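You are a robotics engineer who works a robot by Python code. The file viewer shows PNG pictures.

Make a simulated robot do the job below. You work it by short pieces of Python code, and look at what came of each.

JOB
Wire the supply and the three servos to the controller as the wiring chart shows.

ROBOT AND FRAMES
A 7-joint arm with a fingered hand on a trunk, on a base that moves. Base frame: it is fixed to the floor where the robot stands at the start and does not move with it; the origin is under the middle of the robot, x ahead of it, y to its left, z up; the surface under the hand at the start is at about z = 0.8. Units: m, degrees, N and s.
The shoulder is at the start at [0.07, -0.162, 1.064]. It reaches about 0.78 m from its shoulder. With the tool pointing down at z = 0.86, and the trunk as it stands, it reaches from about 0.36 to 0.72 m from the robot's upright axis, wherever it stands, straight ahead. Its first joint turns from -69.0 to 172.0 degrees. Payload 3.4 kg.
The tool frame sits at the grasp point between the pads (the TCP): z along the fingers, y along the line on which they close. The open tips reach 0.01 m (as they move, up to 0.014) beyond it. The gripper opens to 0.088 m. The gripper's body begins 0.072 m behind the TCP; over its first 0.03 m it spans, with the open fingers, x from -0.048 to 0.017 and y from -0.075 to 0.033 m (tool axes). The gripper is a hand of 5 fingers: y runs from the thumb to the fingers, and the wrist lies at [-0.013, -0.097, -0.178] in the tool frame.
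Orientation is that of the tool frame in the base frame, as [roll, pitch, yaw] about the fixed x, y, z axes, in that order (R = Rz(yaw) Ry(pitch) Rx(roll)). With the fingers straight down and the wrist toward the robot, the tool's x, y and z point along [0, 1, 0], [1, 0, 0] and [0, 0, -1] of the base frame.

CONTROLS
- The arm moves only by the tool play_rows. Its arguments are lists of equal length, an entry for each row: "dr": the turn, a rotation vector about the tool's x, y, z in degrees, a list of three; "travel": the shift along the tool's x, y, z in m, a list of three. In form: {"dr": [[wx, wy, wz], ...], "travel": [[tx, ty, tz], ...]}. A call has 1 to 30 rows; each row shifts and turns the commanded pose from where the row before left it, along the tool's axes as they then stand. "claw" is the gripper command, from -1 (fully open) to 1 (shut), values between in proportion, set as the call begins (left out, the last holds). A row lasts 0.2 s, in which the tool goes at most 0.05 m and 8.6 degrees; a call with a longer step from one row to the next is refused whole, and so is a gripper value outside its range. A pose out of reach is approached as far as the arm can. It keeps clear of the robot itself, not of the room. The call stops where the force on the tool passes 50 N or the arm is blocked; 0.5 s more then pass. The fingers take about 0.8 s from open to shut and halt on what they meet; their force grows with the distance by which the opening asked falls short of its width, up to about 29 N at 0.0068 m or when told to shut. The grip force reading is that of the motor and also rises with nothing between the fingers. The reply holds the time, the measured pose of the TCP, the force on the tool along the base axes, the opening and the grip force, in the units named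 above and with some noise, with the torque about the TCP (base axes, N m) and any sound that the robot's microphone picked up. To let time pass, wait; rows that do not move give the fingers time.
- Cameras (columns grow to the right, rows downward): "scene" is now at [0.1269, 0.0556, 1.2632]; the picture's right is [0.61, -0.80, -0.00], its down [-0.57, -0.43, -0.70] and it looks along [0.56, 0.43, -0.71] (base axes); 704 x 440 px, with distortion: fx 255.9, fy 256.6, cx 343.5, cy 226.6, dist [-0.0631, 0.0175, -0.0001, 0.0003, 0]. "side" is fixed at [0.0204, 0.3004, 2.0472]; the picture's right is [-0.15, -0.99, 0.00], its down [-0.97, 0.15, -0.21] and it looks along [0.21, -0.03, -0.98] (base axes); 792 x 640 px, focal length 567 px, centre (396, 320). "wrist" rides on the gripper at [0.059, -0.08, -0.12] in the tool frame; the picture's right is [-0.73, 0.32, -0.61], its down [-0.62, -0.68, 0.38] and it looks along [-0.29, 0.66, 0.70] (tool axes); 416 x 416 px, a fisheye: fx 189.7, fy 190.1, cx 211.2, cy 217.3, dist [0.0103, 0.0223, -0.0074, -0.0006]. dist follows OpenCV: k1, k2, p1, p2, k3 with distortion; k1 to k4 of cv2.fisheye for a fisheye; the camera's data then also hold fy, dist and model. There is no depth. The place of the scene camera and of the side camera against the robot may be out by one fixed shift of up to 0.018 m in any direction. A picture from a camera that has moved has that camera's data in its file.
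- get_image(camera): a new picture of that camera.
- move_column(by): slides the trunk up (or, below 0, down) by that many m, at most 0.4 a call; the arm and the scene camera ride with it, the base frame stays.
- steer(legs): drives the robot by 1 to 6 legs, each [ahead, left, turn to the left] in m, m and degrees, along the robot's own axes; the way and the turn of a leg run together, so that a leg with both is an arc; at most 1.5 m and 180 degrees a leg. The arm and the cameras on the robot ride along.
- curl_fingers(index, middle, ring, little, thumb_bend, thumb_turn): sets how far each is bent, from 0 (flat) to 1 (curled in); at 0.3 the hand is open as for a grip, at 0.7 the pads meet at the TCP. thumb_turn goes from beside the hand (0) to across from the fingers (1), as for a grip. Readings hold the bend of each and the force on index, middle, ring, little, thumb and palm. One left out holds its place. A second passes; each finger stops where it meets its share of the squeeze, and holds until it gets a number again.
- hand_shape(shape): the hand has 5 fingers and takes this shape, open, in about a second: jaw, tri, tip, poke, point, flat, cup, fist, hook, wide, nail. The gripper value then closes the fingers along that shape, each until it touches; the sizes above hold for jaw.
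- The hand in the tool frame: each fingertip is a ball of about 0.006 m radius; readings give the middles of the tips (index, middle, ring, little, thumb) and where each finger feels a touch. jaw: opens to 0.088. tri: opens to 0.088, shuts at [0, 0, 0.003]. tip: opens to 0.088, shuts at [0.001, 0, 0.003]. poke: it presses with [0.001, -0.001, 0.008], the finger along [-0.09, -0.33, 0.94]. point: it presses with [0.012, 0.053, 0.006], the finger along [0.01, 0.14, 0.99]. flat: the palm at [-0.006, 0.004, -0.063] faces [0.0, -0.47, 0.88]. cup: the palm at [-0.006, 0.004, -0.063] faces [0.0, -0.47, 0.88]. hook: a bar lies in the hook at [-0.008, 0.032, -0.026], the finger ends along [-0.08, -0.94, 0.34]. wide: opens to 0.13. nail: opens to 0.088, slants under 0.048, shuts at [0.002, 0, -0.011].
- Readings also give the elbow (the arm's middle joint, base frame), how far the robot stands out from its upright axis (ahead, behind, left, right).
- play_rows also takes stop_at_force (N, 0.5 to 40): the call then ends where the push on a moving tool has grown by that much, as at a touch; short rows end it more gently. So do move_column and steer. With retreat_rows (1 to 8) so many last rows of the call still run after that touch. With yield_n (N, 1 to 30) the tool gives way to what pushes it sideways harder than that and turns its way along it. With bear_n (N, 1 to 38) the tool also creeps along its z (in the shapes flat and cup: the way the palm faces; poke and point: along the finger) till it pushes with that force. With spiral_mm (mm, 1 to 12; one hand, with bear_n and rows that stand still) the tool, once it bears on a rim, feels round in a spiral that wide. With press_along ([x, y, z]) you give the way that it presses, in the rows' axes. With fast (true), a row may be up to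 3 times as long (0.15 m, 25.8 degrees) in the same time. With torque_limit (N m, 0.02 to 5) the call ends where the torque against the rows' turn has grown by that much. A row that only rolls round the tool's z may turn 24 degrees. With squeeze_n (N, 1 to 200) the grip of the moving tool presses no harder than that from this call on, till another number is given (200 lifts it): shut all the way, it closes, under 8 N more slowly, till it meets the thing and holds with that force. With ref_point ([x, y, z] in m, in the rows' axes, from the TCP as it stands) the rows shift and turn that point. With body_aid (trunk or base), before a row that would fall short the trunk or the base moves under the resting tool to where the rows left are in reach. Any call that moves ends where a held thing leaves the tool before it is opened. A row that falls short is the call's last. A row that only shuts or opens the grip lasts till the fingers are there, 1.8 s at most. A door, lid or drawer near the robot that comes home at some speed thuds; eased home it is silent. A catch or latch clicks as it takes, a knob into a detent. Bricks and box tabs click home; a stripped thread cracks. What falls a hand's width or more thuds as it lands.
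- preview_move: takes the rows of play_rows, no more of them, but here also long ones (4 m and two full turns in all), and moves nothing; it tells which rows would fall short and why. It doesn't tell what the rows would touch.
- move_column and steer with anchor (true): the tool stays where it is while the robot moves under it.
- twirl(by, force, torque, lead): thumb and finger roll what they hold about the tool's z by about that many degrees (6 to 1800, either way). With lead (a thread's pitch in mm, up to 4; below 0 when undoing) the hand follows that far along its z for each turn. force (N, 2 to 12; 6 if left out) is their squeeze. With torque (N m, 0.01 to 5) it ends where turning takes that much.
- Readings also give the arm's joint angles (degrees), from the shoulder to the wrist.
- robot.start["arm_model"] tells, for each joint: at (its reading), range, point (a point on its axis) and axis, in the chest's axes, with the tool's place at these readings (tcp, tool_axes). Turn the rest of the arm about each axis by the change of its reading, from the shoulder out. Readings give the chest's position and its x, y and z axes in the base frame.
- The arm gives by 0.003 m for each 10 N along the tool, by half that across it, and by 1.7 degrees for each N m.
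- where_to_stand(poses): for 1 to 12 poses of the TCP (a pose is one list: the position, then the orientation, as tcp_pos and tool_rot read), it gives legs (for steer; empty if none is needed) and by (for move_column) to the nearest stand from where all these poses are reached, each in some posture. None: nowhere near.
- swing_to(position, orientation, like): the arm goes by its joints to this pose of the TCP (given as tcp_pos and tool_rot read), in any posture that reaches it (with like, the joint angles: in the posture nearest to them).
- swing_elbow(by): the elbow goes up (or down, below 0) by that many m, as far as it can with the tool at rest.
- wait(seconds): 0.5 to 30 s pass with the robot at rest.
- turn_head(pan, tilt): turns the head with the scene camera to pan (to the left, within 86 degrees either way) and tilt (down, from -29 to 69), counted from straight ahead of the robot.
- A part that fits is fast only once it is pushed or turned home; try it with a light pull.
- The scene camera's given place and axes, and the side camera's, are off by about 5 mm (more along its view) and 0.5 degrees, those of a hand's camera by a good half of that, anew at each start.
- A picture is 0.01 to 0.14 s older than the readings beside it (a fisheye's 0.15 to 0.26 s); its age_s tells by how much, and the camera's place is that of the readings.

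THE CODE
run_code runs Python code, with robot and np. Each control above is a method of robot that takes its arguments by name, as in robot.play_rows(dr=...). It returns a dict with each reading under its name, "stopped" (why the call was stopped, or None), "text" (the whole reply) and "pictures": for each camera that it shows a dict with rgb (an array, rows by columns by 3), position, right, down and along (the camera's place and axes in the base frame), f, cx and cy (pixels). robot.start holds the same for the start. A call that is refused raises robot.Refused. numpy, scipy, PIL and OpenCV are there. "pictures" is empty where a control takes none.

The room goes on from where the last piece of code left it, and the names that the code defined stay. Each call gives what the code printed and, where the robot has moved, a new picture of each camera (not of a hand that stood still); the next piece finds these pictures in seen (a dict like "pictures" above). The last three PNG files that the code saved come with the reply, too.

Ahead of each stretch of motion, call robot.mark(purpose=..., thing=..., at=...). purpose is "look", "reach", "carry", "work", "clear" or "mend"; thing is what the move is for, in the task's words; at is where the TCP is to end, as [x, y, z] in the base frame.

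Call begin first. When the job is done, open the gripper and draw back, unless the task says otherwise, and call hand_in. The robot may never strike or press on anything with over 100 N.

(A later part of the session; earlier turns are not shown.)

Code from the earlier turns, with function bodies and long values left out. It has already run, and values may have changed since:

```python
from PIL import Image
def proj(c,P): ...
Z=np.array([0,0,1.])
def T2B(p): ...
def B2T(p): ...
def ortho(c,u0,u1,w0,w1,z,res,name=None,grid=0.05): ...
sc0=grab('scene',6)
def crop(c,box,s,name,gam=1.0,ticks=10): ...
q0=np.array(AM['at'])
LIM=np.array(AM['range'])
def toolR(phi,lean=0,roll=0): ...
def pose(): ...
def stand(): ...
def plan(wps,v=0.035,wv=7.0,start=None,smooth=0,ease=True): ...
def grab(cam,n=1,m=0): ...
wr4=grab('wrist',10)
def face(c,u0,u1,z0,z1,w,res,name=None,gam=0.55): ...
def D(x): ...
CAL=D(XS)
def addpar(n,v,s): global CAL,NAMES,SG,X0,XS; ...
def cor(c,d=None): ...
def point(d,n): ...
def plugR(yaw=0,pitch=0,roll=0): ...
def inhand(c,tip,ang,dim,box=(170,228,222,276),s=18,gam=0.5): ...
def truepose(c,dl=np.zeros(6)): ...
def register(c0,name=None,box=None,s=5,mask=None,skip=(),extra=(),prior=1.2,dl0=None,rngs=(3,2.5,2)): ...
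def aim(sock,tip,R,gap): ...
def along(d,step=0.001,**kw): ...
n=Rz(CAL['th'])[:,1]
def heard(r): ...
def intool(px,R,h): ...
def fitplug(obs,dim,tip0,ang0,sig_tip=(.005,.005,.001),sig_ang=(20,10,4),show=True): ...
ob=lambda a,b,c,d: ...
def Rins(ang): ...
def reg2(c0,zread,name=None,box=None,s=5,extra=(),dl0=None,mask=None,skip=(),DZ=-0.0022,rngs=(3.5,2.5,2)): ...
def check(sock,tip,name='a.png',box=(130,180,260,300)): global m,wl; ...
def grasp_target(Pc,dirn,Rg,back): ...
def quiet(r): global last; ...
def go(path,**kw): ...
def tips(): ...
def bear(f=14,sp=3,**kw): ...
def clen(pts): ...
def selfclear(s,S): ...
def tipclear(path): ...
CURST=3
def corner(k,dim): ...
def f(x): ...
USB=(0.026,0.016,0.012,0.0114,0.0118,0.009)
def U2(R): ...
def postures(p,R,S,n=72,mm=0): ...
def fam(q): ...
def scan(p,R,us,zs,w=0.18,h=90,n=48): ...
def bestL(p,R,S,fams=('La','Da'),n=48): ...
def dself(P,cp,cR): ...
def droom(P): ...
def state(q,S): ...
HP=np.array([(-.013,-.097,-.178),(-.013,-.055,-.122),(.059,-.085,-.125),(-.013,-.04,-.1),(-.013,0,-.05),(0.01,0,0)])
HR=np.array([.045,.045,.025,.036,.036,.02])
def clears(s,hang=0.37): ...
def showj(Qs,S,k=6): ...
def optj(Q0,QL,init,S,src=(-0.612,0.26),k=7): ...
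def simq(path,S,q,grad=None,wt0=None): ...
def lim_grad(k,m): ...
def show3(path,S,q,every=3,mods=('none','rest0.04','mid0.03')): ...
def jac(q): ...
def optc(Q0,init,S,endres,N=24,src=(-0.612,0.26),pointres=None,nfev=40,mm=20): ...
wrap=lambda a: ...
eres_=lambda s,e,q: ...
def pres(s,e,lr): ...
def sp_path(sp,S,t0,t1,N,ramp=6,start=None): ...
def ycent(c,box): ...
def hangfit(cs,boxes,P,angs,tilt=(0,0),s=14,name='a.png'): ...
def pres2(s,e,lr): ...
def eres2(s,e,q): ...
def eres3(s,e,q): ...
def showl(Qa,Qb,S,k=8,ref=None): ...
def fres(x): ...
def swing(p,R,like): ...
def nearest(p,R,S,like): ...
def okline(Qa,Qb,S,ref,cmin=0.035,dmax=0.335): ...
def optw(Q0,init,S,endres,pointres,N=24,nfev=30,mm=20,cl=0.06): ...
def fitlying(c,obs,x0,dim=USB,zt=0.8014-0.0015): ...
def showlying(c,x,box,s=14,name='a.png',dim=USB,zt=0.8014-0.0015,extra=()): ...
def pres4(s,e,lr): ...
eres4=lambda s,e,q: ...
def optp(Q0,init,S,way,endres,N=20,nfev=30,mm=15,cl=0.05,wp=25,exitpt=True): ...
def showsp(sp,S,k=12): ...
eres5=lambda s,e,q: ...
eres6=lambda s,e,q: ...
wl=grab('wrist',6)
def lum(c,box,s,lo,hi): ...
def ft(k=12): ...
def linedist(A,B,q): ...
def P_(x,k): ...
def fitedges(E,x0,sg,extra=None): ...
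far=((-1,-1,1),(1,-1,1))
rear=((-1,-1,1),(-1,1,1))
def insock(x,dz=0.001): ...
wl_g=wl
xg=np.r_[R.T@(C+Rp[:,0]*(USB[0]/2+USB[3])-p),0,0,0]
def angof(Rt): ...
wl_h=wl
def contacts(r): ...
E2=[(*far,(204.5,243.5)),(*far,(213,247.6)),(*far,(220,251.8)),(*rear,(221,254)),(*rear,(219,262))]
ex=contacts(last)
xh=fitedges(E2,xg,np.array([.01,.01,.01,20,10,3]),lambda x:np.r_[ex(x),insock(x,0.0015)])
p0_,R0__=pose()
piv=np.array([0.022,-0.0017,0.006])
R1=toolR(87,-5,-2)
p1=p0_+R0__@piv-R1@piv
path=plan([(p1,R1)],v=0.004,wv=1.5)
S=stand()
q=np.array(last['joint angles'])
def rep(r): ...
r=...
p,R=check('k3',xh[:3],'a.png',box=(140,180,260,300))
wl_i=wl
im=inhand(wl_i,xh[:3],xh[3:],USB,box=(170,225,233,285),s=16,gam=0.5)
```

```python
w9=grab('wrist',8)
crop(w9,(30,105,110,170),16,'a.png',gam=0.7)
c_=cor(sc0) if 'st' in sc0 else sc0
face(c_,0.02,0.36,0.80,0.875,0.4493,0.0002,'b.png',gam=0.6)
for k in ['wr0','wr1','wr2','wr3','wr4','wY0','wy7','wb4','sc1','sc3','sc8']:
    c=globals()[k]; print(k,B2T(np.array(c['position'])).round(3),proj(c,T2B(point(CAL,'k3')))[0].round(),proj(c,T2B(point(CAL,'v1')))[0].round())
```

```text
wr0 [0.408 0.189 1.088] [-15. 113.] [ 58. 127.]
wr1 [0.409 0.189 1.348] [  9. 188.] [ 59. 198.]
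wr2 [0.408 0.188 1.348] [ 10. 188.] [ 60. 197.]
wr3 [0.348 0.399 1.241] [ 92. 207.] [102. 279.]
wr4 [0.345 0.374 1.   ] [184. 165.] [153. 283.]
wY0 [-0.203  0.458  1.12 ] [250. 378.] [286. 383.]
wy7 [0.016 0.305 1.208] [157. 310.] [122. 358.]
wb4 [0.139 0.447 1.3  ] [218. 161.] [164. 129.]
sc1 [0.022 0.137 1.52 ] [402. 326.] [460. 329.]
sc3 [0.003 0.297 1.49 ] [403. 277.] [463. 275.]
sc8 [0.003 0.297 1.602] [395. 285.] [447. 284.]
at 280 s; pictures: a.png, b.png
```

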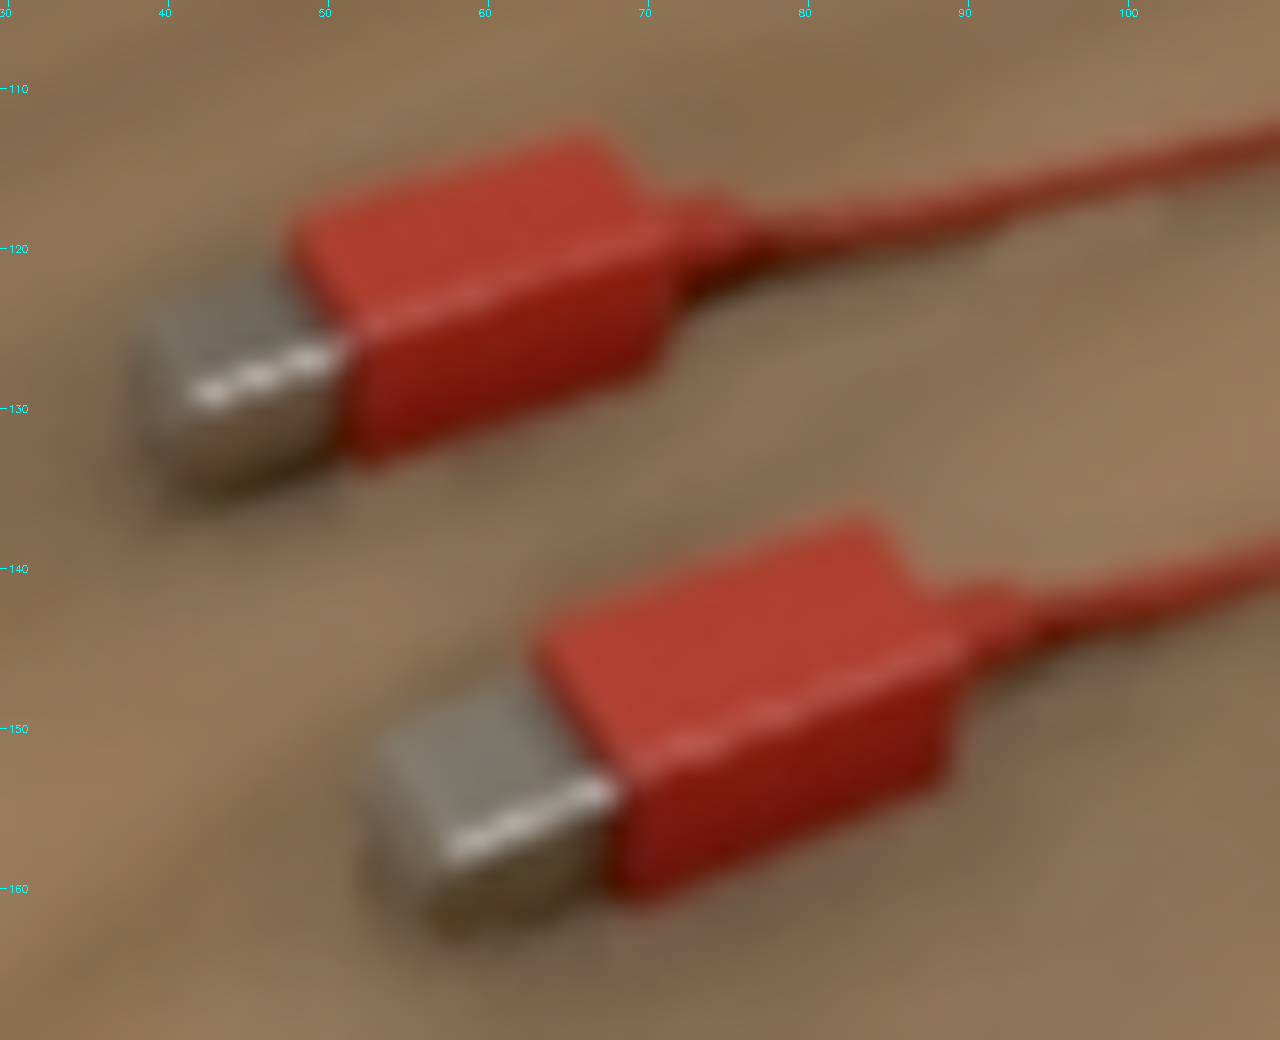

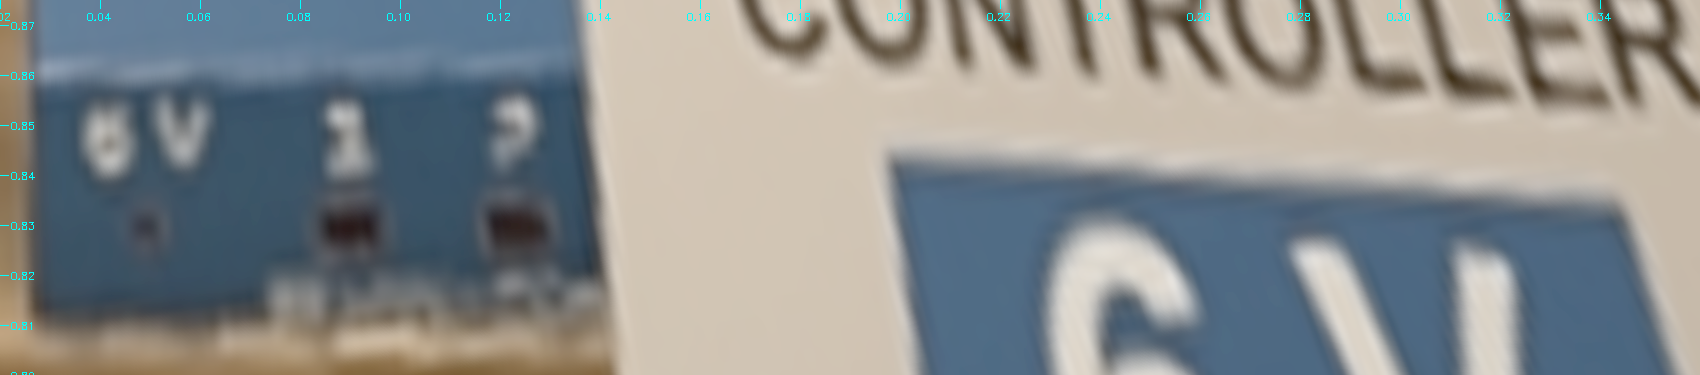

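```python
crop(wr4,(120,130,220,330),8,'a.png',gam=0.55)
c=cor(wr4)
a=face(c,0.10,0.26,0.805,0.868,0.4495,0.0001,None,gam=0.5); b=face(c,0.27,0.43,0.805,0.868,0.451,0.0001,None,gam=0.45)
Image.fromarray(np.vstack([a,b])).save('b.png')
```

```text
at 280 s; pictures: a.png, b.png
```

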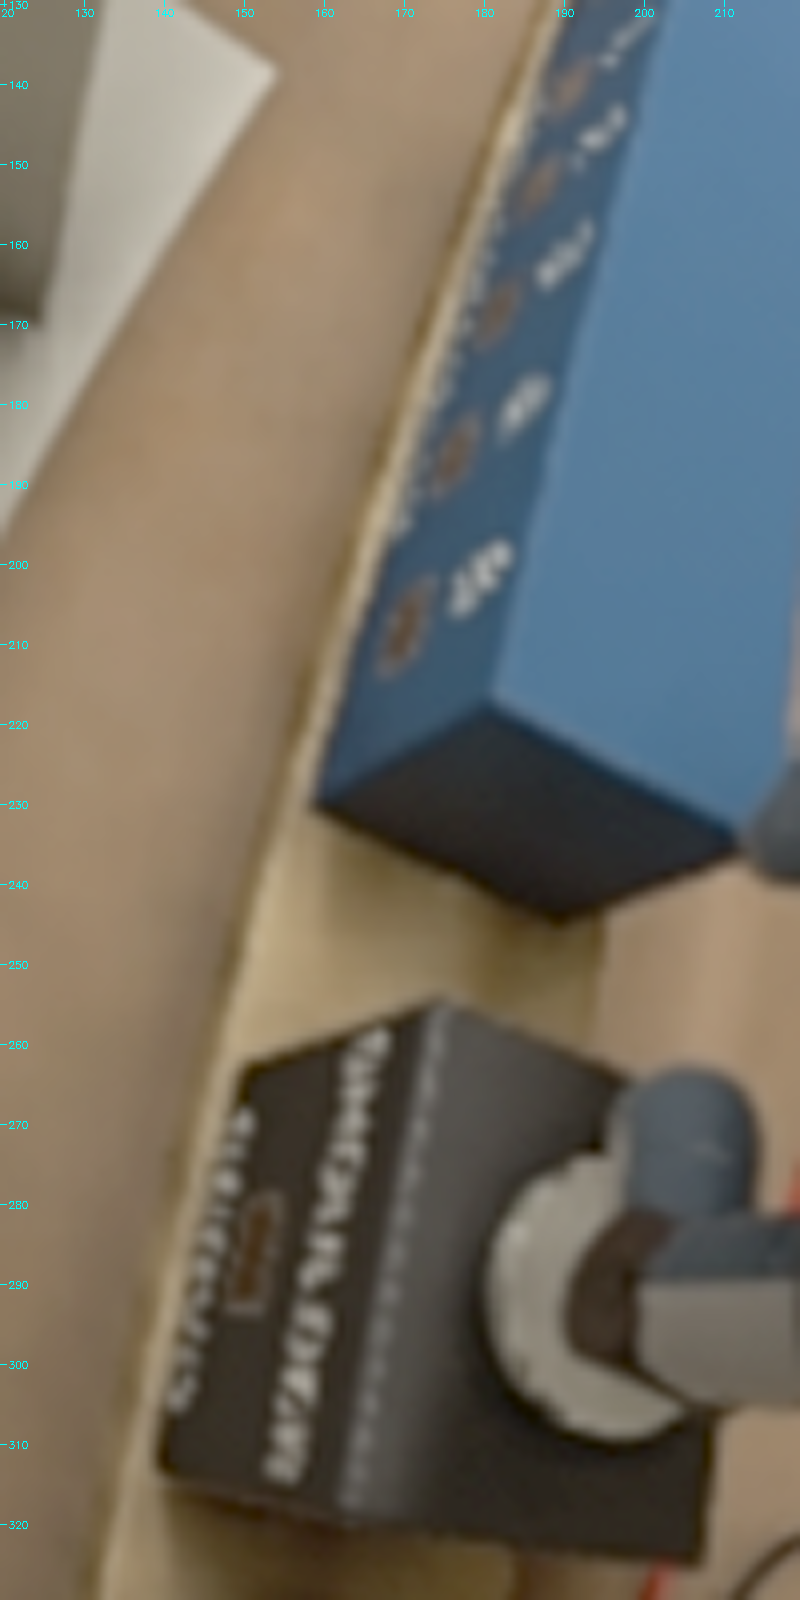

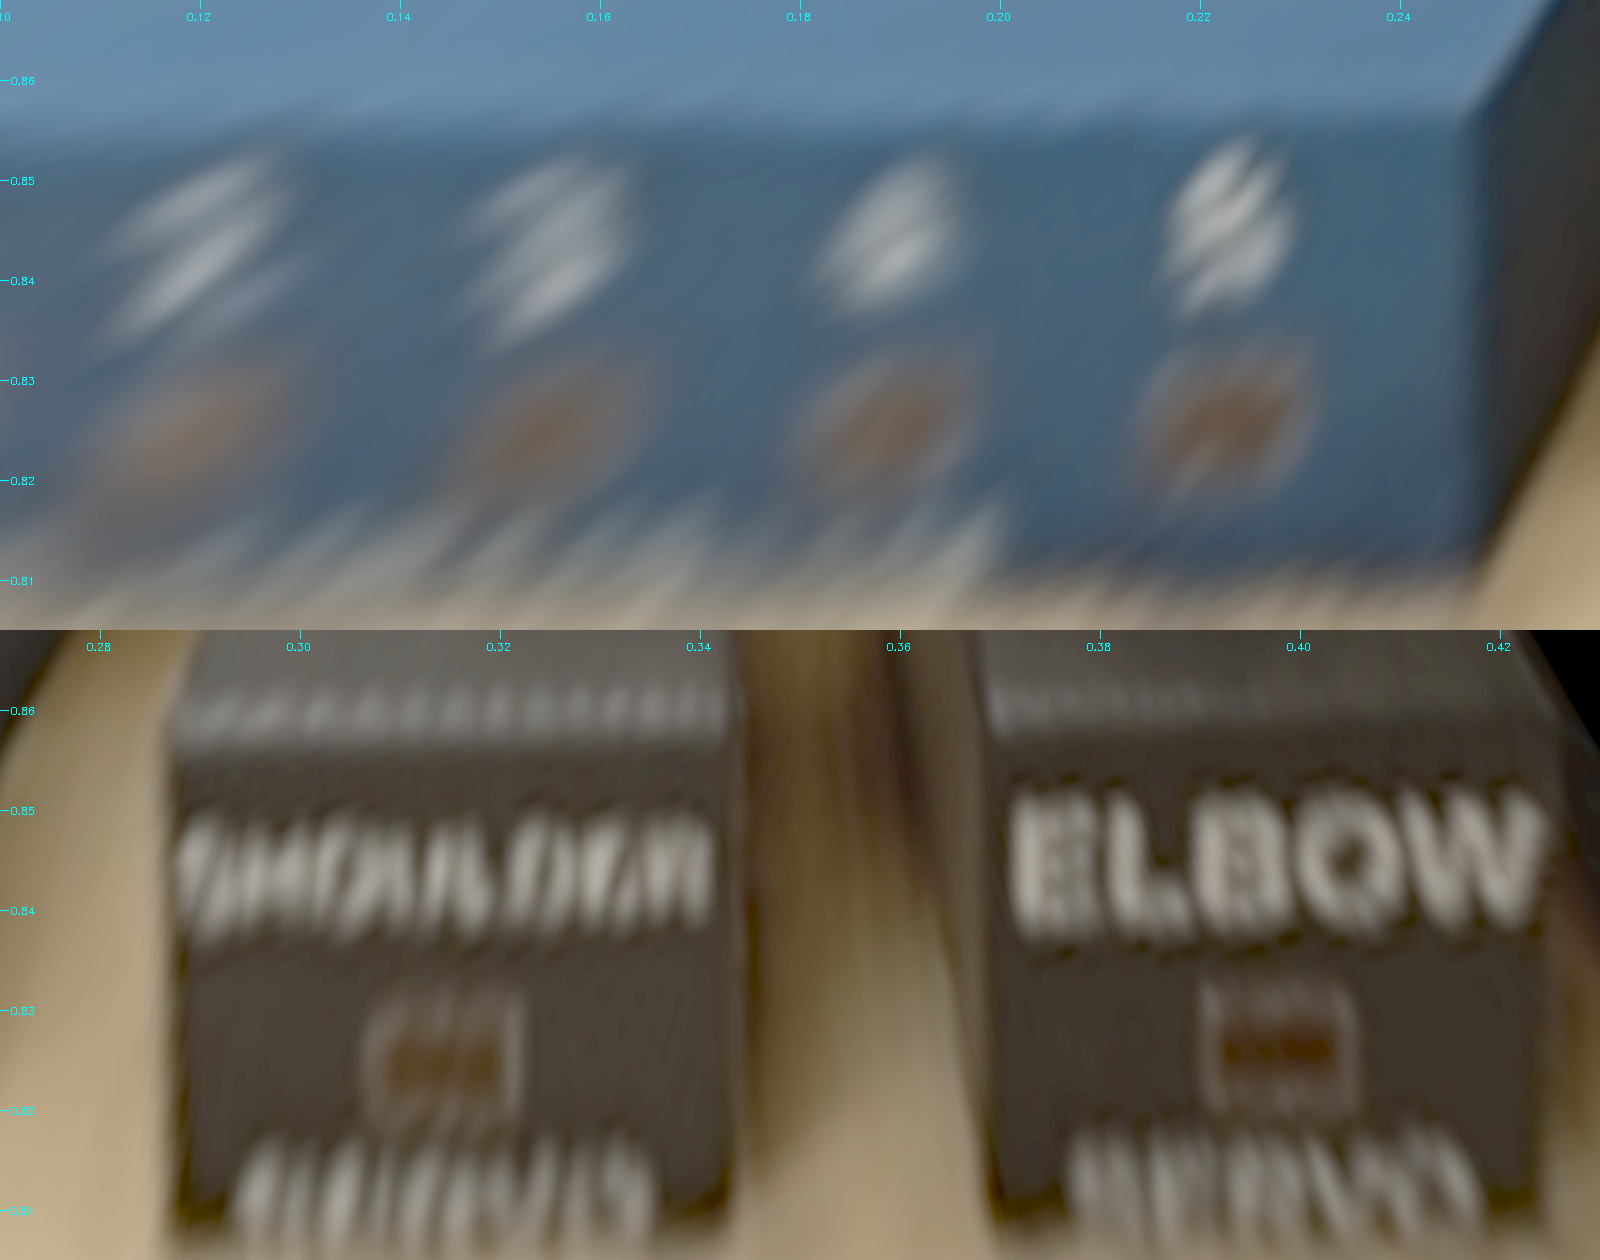

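```python
r=bear(18,0,k=8,squeeze_n=26); rep(r)
p,R=check('k3',xh[:3],'a.png',box=(140,180,260,300)); wl_j=wl
im=inhand(wl_j,xh[:3],xh[3:],USB,box=(170,225,233,285),s=16,gam=0.5); Image.fromarray(im).save('b.png')
```

```text
t 281.6 stop  p [0.1579 0.4393 0.8369] phi 87.2 zdir [ 0.039  0.078 -0.996] F [ -2.6 -13.7   2.3] w 0.0104 gf 26.2
   q [17.8, 68.3, -68.1, 47.7, -137.9, 33.2, -64.2] el [-0.072  0.288  1.203] stand [-0.507  0.162 90.133  1.33 ]
    None ['heard: snap'] ['mean force: [-10.9, -6.51, 2.09]'] [-1.1  6.7  0.3] [0.05, 0.02, 0.02]
   tips [0.0055, 0.0097, 0.0033] [-0.0009, -0.0121, 0.0023] touch [[0.0065, 0.0061, 0.0031], [-0.0107, 0.008, 0.0034], None, None, [-0.0009, -0.0096, 0.0022]] [14.3, 12.9, 0.0, 0.1, 25.7, 0.0]
    ['heard: snap'] T [0.01 0.05 0.02] [[0.0055, 0.0097, 0.0033], [-0.0107, 0.0112, 0.0025], [-0.0009, -0.0121, 0.0023]] [14.3, 12.9, 0.0, 0.1, 25.7, 0.0] mF [ -0.3 -12.7   2.1]
reg [-3.57  0.21 -2.27  0.07 -0.42  0.1 ] n 187 mad 0.40 tip-socket [ 0.1 15.3  1. ]
at 282 s; pictures: scene, wrist, side, a.png, b.png
```

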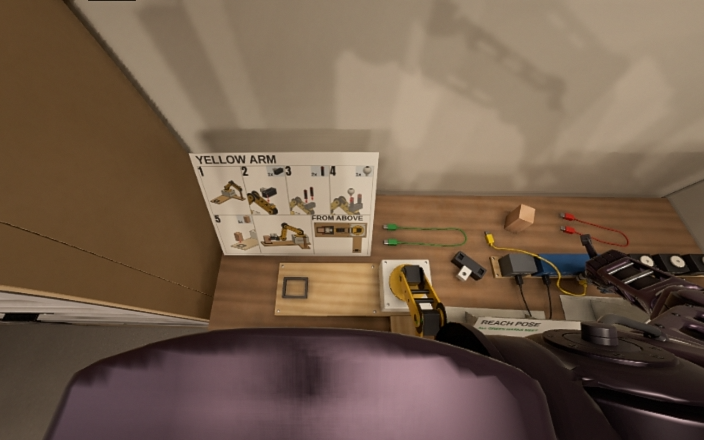

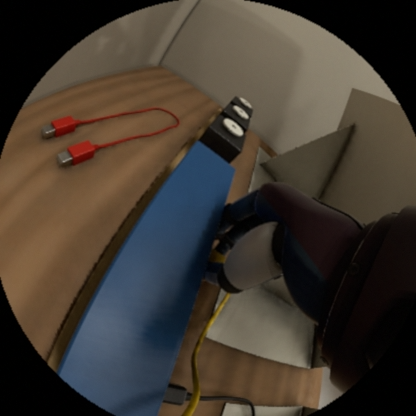

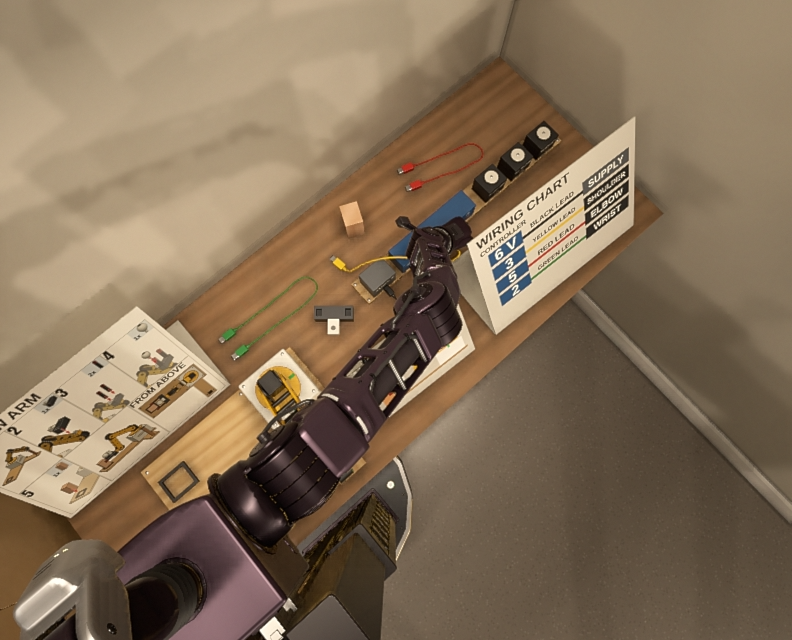

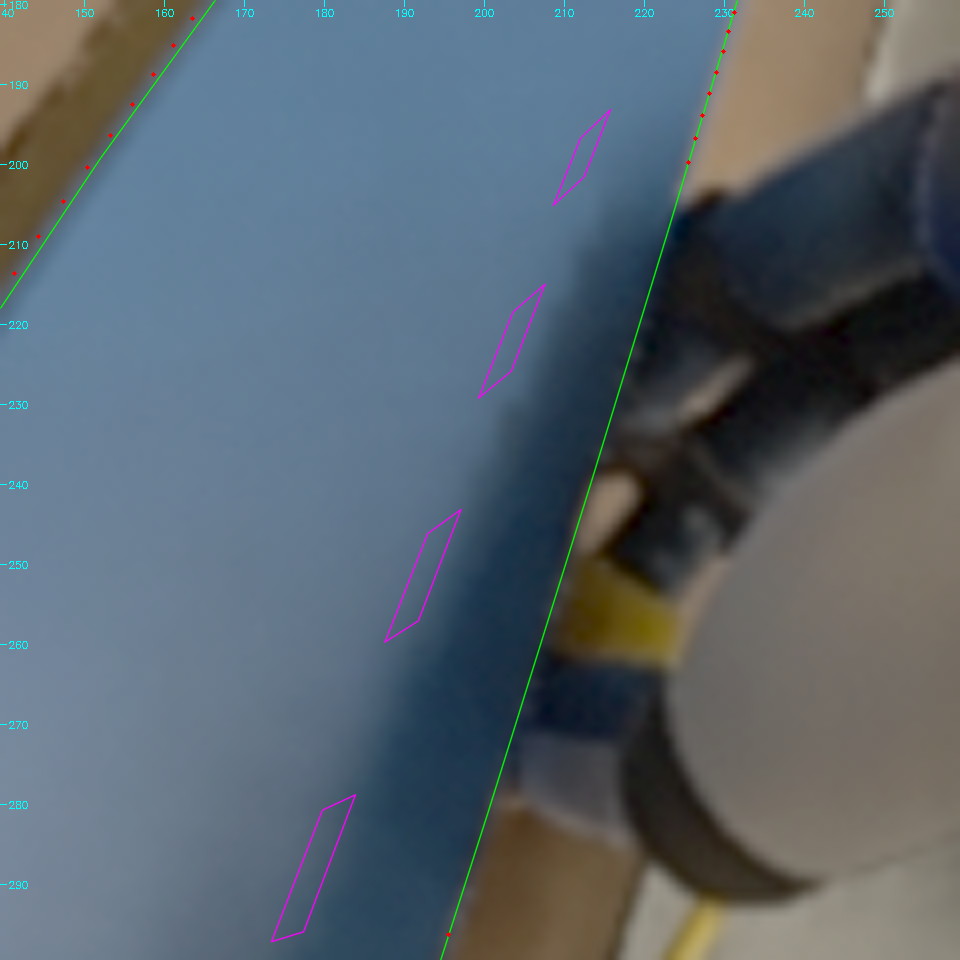

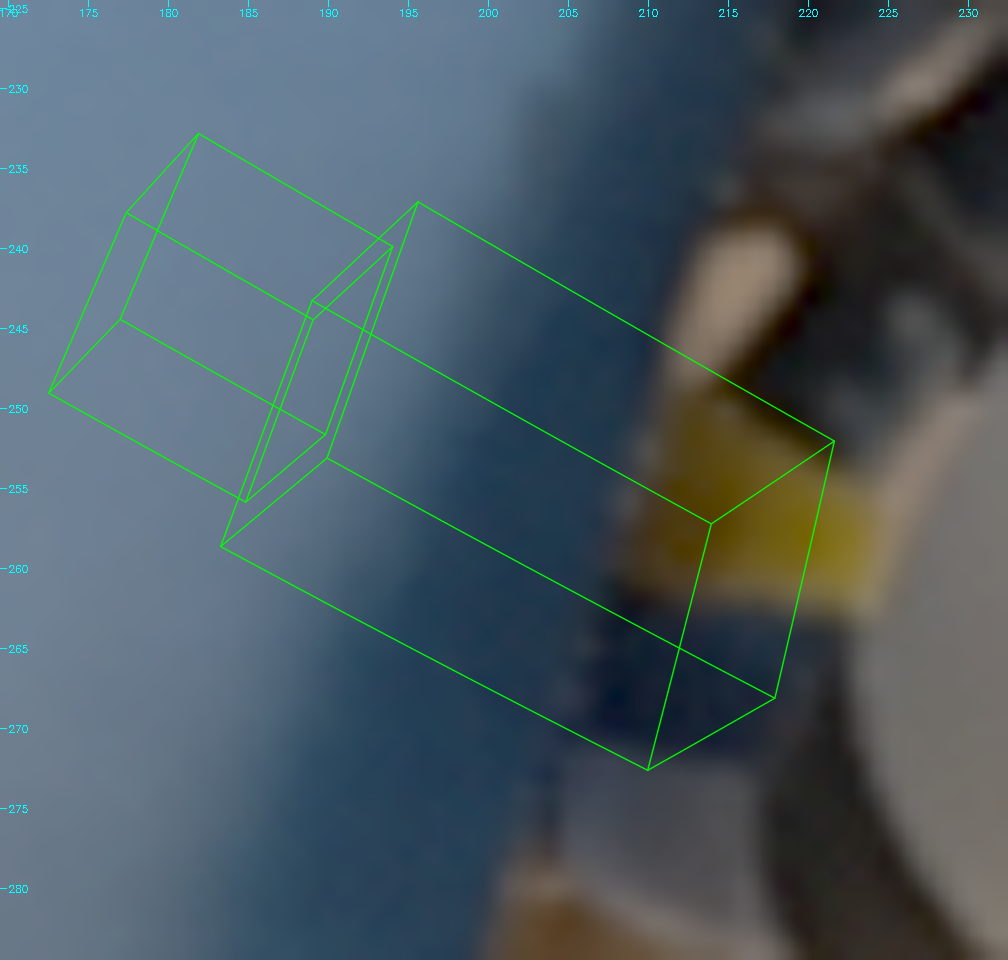

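```python
print(LIM,q0,HP,HR)
sc=grab('scene',6); sd_=grab('side',6)
sc['st']=CURST
```

```text
[[ -66.  170.]
 [ -23.  147.]
 [-147.  147.]
 [   2.  144.]
 [-164.  164.]
 [ -81.   81.]
 [-172.  172.]] [ 76.04  77.58 -56.03 120.    73.29 -81.03  40.51] [[-0.013 -0.097 -0.178]
 [-0.013 -0.055 -0.122]
 [ 0.059 -0.085 -0.125]
 [-0.013 -0.04  -0.1  ]
 [-0.013  0.    -0.05 ]
 [ 0.01   0.     0.   ]] [0.045 0.045 0.025 0.036 0.036 0.02 ]
at 282 s; pictures: none, as the robot has not moved
```

```python
a=ortho(cor(sd_),-0.2,0.12,0.40,0.68,0.806,0.0004); b=ortho(cor(sc),-0.2,0.12,0.40,0.68,0.806,0.0004)
Image.fromarray(np.hstack([a,b])).save('a.png')
for c in (cor(sd_),cor(sc)): print(proj(c,T2B(np.array([-0.064,0.567,0.806]))))
```

```text
[[338.499  261.0227]]
[[488.6571 235.9963]]
at 282 s; pictures: a.png
```

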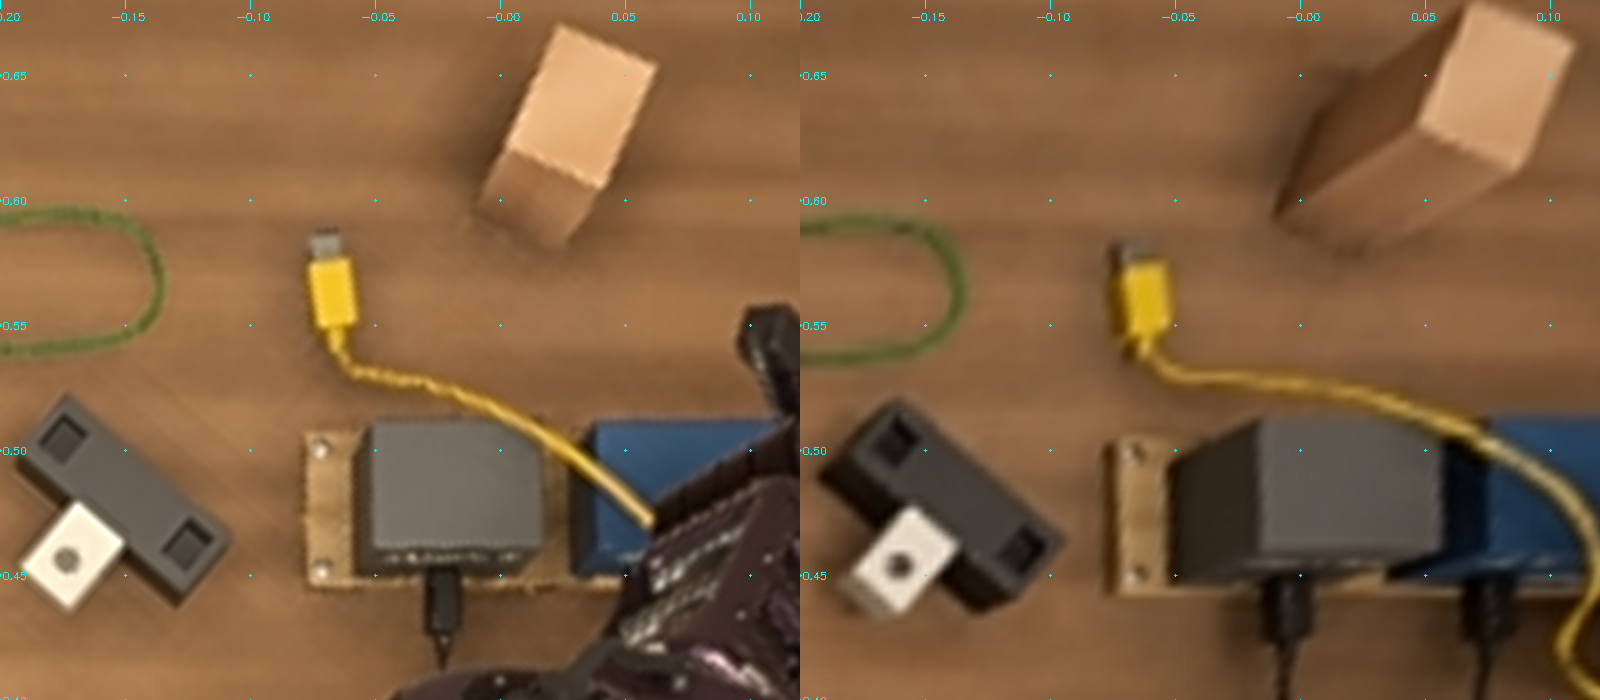

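```python
S=stand(); print(S)
print('pick'); postures([-0.068,0.56,0.811],toolR(98),S,n=36,mm=3)
pv1=point(CAL,'v1')-n*0.015+Z*0.005+[0.002,0,0]
for u in (-0.36,-0.33,-0.30,-0.27,-0.24):
    for z in (1.2,1.24,1.28,1.33):
        out=[]
        for back in (0,0.02):
            b=bestL(pv1-n*back,toolR(90.5),(u,0.18,90,z),n=120)
            out.append(None if b is None else 'c %.3f m %.0f %s %s'%(b[1],b[2],b[3].round(),b[4].round(2)))
        print(u,z,out)
```

```text
(np.float64(-0.5070597670075813), np.float64(0.1622557323554932), np.float64(90.1329602472393), np.float64(1.3304))
pick
   [  9.  41. -25.  73.   6. -73. 102.] el [-0.15  0.3   1.1 ] m 8 arm 0.046 self 0.146
   [  6.  36. -15.  73.  -0. -74.  95.] el [-0.17  0.29  1.08] m 7 arm 0.034 self 0.139
   [  5.  31.  -6.  73.  -6. -73.  89.] el [-0.19  0.29  1.07] m 8 arm 0.023 self 0.131
   [  5.  25.   2.  73. -12. -72.  82.] el [-0.21  0.29  1.06] m 9 arm 0.015 self 0.122
   [  6.  20.  10.  73. -17. -71.  75.] el [-0.24  0.29  1.05] m 10 arm 0.009 self 0.113
   [   7.   15.   18.   73.  157.   69. -111.] el [-0.26  0.3   1.04] m 7 arm -0.005 self 0.104
   [  7.  15.  18.  73. -23. -69.  69.] el [-0.26  0.3   1.04] m 12 arm -0.005 self 0.104
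   [   9.   10.   26.   73.  152.   66. -117.] el [-0.28  0.31  1.04] m 12 arm -0.027 self 0.095
   [  9.  10.  26.  73. -28. -66.  63.] el [-0.28  0.31  1.04] m 15 arm -0.027 self 0.095
   [  12.    5.   34.   73.  147.   63. -124.] el [-0.31  0.32  1.04] m 17 arm -0.046 self 0.087
   [ 12.   5.  34.  73. -33. -63.  56.] el [-0.31  0.32  1.04] m 18 arm -0.046 self 0.087
   [  15.    0.   42.   73.  142.   59. -130.] el [-0.33  0.33  1.04] m 22 arm -0.050 self 0.080
   [ 15.   0.  42.  73. -38. -59.  50.] el [-0.33  0.33  1.04] m 22 arm -0.050 self 0.080
   [  19.   -3.   51.   73.  138.   55. -135.] el [-0.34  0.35  1.04] m 20 arm -0.042 self 0.074
   [ 19.  -3.  51.  73. -42. -55.  45.] el [-0.34  0.35  1.04] m 20 arm -0.042 self 0.074
   [  24.   -6.   60.   73.  134.   50. -141.] el [-0.36  0.37  1.05] m 17 arm -0.025 self 0.069
   [ 24.  -6.  60.  73. -46. -50.  39.] el [-0.36  0.37  1.05] m 17 arm -0.025 self 0.069
   [  29.   -9.   69.   73.  130.   46. -147.] el [-0.37  0.39  1.06] m 14 arm -0.002 self 0.067
   [ 29.  -9.  69.  73. -50. -46.  33.] el [-0.37  0.39  1.06] m 14 arm -0.002 self 0.067
   [  34.  -10.   78.   73.  126.   41. -153.] el [-0.38  0.41  1.08] m 13 arm 0.020 self 0.067
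   [ 34. -10.  78.  73. -54. -41.  27.] el [-0.38  0.41  1.08] m 13 arm 0.020 self 0.067
   [  40.  -11.   87.   73.  124.   35. -159.] el [-0.38  0.43  1.09] m 12 arm 0.045 self 0.069
   [ 40. -11.  87.  73. -56. -35.  21.] el [-0.38  0.43  1.09] m 12 arm 0.045 self 0.069
   [  45.  -11.   97.   73.  121.   30. -165.] el [-0.38  0.45  1.11] m 7 arm 0.063 self 0.073
   [ 45. -11.  97.  73. -59. -30.  15.] el [-0.38  0.45  1.11] m 12 arm 0.063 self 0.073
   [ 51. -10. 106.  73. -60. -24.   8.] el [-0.37  0.47  1.13] m 13 arm 0.078 self 0.079
   [ 56.  -8. 115.  73. -59. -19.  -1.] el [-0.36  0.48  1.15] m 15 arm 0.091 self 0.087
   [ 61.  -5. 124.  73. 125.  13. 166.] el [-0.35  0.49  1.17] m 6 arm 0.102 self 0.095
   [ 61.  -5. 124.  73. -55. -13. -14.] el [-0.35  0.49  1.17] m 18 arm 0.102 self 0.095
   [ 65.  -2. 133.  73. 140.   8. 143.] el [-0.34  0.5   1.18] m 14 arm 0.111 self 0.104
   [ 65.  -2. 133.  73. -40.  -8. -37.] el [-0.34  0.5   1.18] m 14 arm 0.111 self 0.104
   [ 69.   2. 141.  73.   1.  -6. -86.] el [-0.32  0.51  1.2 ] m 6 arm 0.119 self 0.113
   [  68.   48. -139.   73. -134.   51.  -28.] el [-0.13  0.43  1.23] m 8 arm 0.122 self 0.168
   [  68.   48. -139.   73.   46.  -51.  152.] el [-0.13  0.43  1.23] m 8 arm 0.122 self 0.168
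   [  61.   52. -125.   73. -138.   55.  -34.] el [-0.12  0.41  1.22] m 22 arm 0.122 self 0.170
   [  61.   52. -125.   73.   42.  -55.  146.] el [-0.12  0.41  1.22] m 22 arm 0.122 self 0.170
   [  53.   54. -111.   73. -142.   59.  -40.] el [-0.11  0.39  1.2 ] m 22 arm 0.122 self 0.170
   [  53.   54. -111.   73.   38.  -59.  140.] el [-0.11  0.39  1.2 ] m 22 arm 0.122 self 0.170
   [  44.   55.  -95.   73. -147.   63.  -46.] el [-0.11  0.37  1.19] m 17 arm 0.114 self 0.169
   [ 44.  55. -95.  73.  33. -63. 134.] el [-0.11  0.37  1.19] m 18 arm 0.114 self 0.169
   [  35.   55.  -78.   73. -152.   66.  -52.] el [-0.11  0.35  1.17] m 12 arm 0.101 self 0.166
   [ 35.  55. -78.  73.  28. -66. 128.] el [-0.11  0.35  1.17] m 15 arm 0.101 self 0.166
   [  26.   53.  -63.   73. -157.   69.  -59.] el [-0.12  0.33  1.15] m 7 arm 0.088 self 0.163
   [ 26.  53. -63.  73.  23. -69. 122.] el [-0.12  0.33  1.15] m 12 arm 0.088 self 0.163
   [ 18.  50. -49.  73.  17. -71. 115.] el [-0.12  0.32  1.13] m 10 arm 0.074 self 0.158
   [ 13.  46. -36.  73.  11. -73. 109.] el [-0.14  0.31  1.12] m 8 arm 0.060 self 0.153
-0.36 1.2 ['c 0.038 m 37 [ 64.  29. 110.  73. -53. -44. -27.] [-0.03  0.48  1.08]', 'c 0.021 m 36 [ 63.  30. 111.  76. -50. -45. -32.] [-0.02  0.47  1.07]']
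-0.36 1.24 ['c 0.033 m 38 [ 54.  28. 109.  66. -49. -42. -20.] [-0.03  0.45  1.08]', 'c 0.020 m 37 [ 53.  29. 110.  69. -45. -44. -24.] [-0.03  0.45  1.08]']
-0.36 1.28 ['c 0.024 m 30 [ 52.  31. 117.  57. -53. -33. -19.] [-0.02  0.44  1.12]', 'c 0.012 m 23 [ 55.  33. 124.  60. -50. -31. -31.] [-0.01  0.44  1.13]']
-0.36 1.33 ['c 0.013 m 11 [ 49.  38. 136.  40. -72. -19. -12.] [0.01 0.41 1.16]', 'c 0.001 m 6 [ 50.  40. 141.  44. -63. -18. -28.] [0.01 0.41 1.17]']
-0.33 1.2 ['c 0.039 m 36 [ 66.  23. 111.  83. -49. -44. -33.] [-0.02  0.49  1.08]', 'c 0.021 m 35 [ 65.  24. 112.  85. -46. -46. -37.] [-0.02  0.49  1.08]']
-0.33 1.24 ['c 0.038 m 37 [ 56.  22. 110.  76. -45. -44. -25.] [-0.03  0.47  1.08]', 'c 0.021 m 35 [ 55.  23. 111.  79. -42. -46. -30.] [-0.03  0.47  1.07]']
-0.33 1.28 ['c 0.028 m 39 [ 47.  22. 108.  68. -42. -42. -17.] [-0.03  0.45  1.09]', 'c 0.018 m 28 [ 54.  25. 119.  71. -42. -37. -32.] [-0.02  0.46  1.11]']
-0.33 1.33 ['c 0.023 m 19 [ 51.  29. 128.  55. -51. -24. -26.] [-0.    0.44  1.15]', 'c 0.010 m 14 [ 52.  31. 133.  58. -45. -24. -38.] [0.01 0.44 1.16]']
-0.3 1.2 ['c 0.039 m 35 [ 68.  19. 112.  91. -46. -45. -38.] [-0.02  0.51  1.08]', 'c 0.021 m 34 [ 67.  20. 113.  93. -43. -47. -42.] [-0.01  0.5   1.08]']
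-0.3 1.24 ['c 0.039 m 36 [ 58.  17. 111.  85. -42. -45. -30.] [-0.03  0.49  1.08]', 'c 0.021 m 34 [ 57.  18. 112.  87. -39. -47. -34.] [-0.02  0.48  1.07]']
-0.3 1.28 ['c 0.035 m 38 [ 49.  16. 108.  77. -39. -43. -21.] [-0.03  0.46  1.08]', 'c 0.021 m 36 [ 48.  16. 110.  80. -35. -45. -25.] [-0.03  0.46  1.08]']
-0.3 1.33 ['c 0.024 m 34 [ 44.  18. 113.  65. -40. -34. -17.] [-0.02  0.44  1.12]', 'c 0.015 m 18 [ 53.  24. 129.  68. -36. -28. -42.] [0.01 0.46 1.15]']
-0.27 1.2 ['c 0.039 m 34 [ 67.  13. 112.  98. -42. -47. -40.] [-0.02  0.52  1.08]', 'c 0.021 m 33 [ 69.  15. 114. 100. -39. -48. -46.] [-0.    0.52  1.08]']
-0.27 1.24 ['c 0.039 m 35 [ 59.  12. 112.  92. -39. -46. -34.] [-0.02  0.5   1.08]', 'c 0.021 m 33 [ 58.  13. 113.  94. -36. -48. -38.] [-0.02  0.5   1.08]']
-0.27 1.28 ['c 0.038 m 34 [ 52.  11. 111.  85. -37. -43. -27.] [-0.02  0.48  1.09]', 'c 0.021 m 34 [ 51.  12. 113.  87. -33. -45. -31.] [-0.02  0.47  1.08]']
-0.27 1.33 ['c 0.028 m 35 [ 44.  12. 111.  74. -36. -36. -20.] [-0.02  0.45  1.11]', 'c 0.018 m 20 [ 54.  18. 127.  76. -29. -31. -45.] [0.01 0.47 1.15]']
-0.24 1.2 ['c 0.039 m 32 [ 71.   9. 115. 105. -39. -46. -46.] [-0.01  0.53  1.09]', 'c 0.021 m 31 [ 68.  10. 114. 107. -36. -50. -47.] [-0.    0.52  1.08]']
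-0.24 1.24 ['c 0.039 m 31 [ 63.   8. 115.  99. -36. -44. -39.] [-0.01  0.51  1.09]', 'c 0.021 m 31 [ 60.   8. 115. 101. -33. -48. -41.] [-0.01  0.5   1.08]']
-0.24 1.28 ['c 0.039 m 30 [ 57.   8. 117.  92. -33. -40. -36.] [-0.01  0.5   1.1 ]', 'c 0.021 m 31 [ 54.   8. 116.  94. -30. -44. -37.] [-0.01  0.49  1.09]']
-0.24 1.33 ['c 0.034 m 30 [ 49.   8. 117.  81. -32. -35. -29.] [-0.01  0.47  1.12]', 'c 0.020 m 23 [ 53.  11. 124.  84. -26. -34. -44.] [0.   0.48 1.14]']
at 282 s; pictures: none, as the robot has not moved
```

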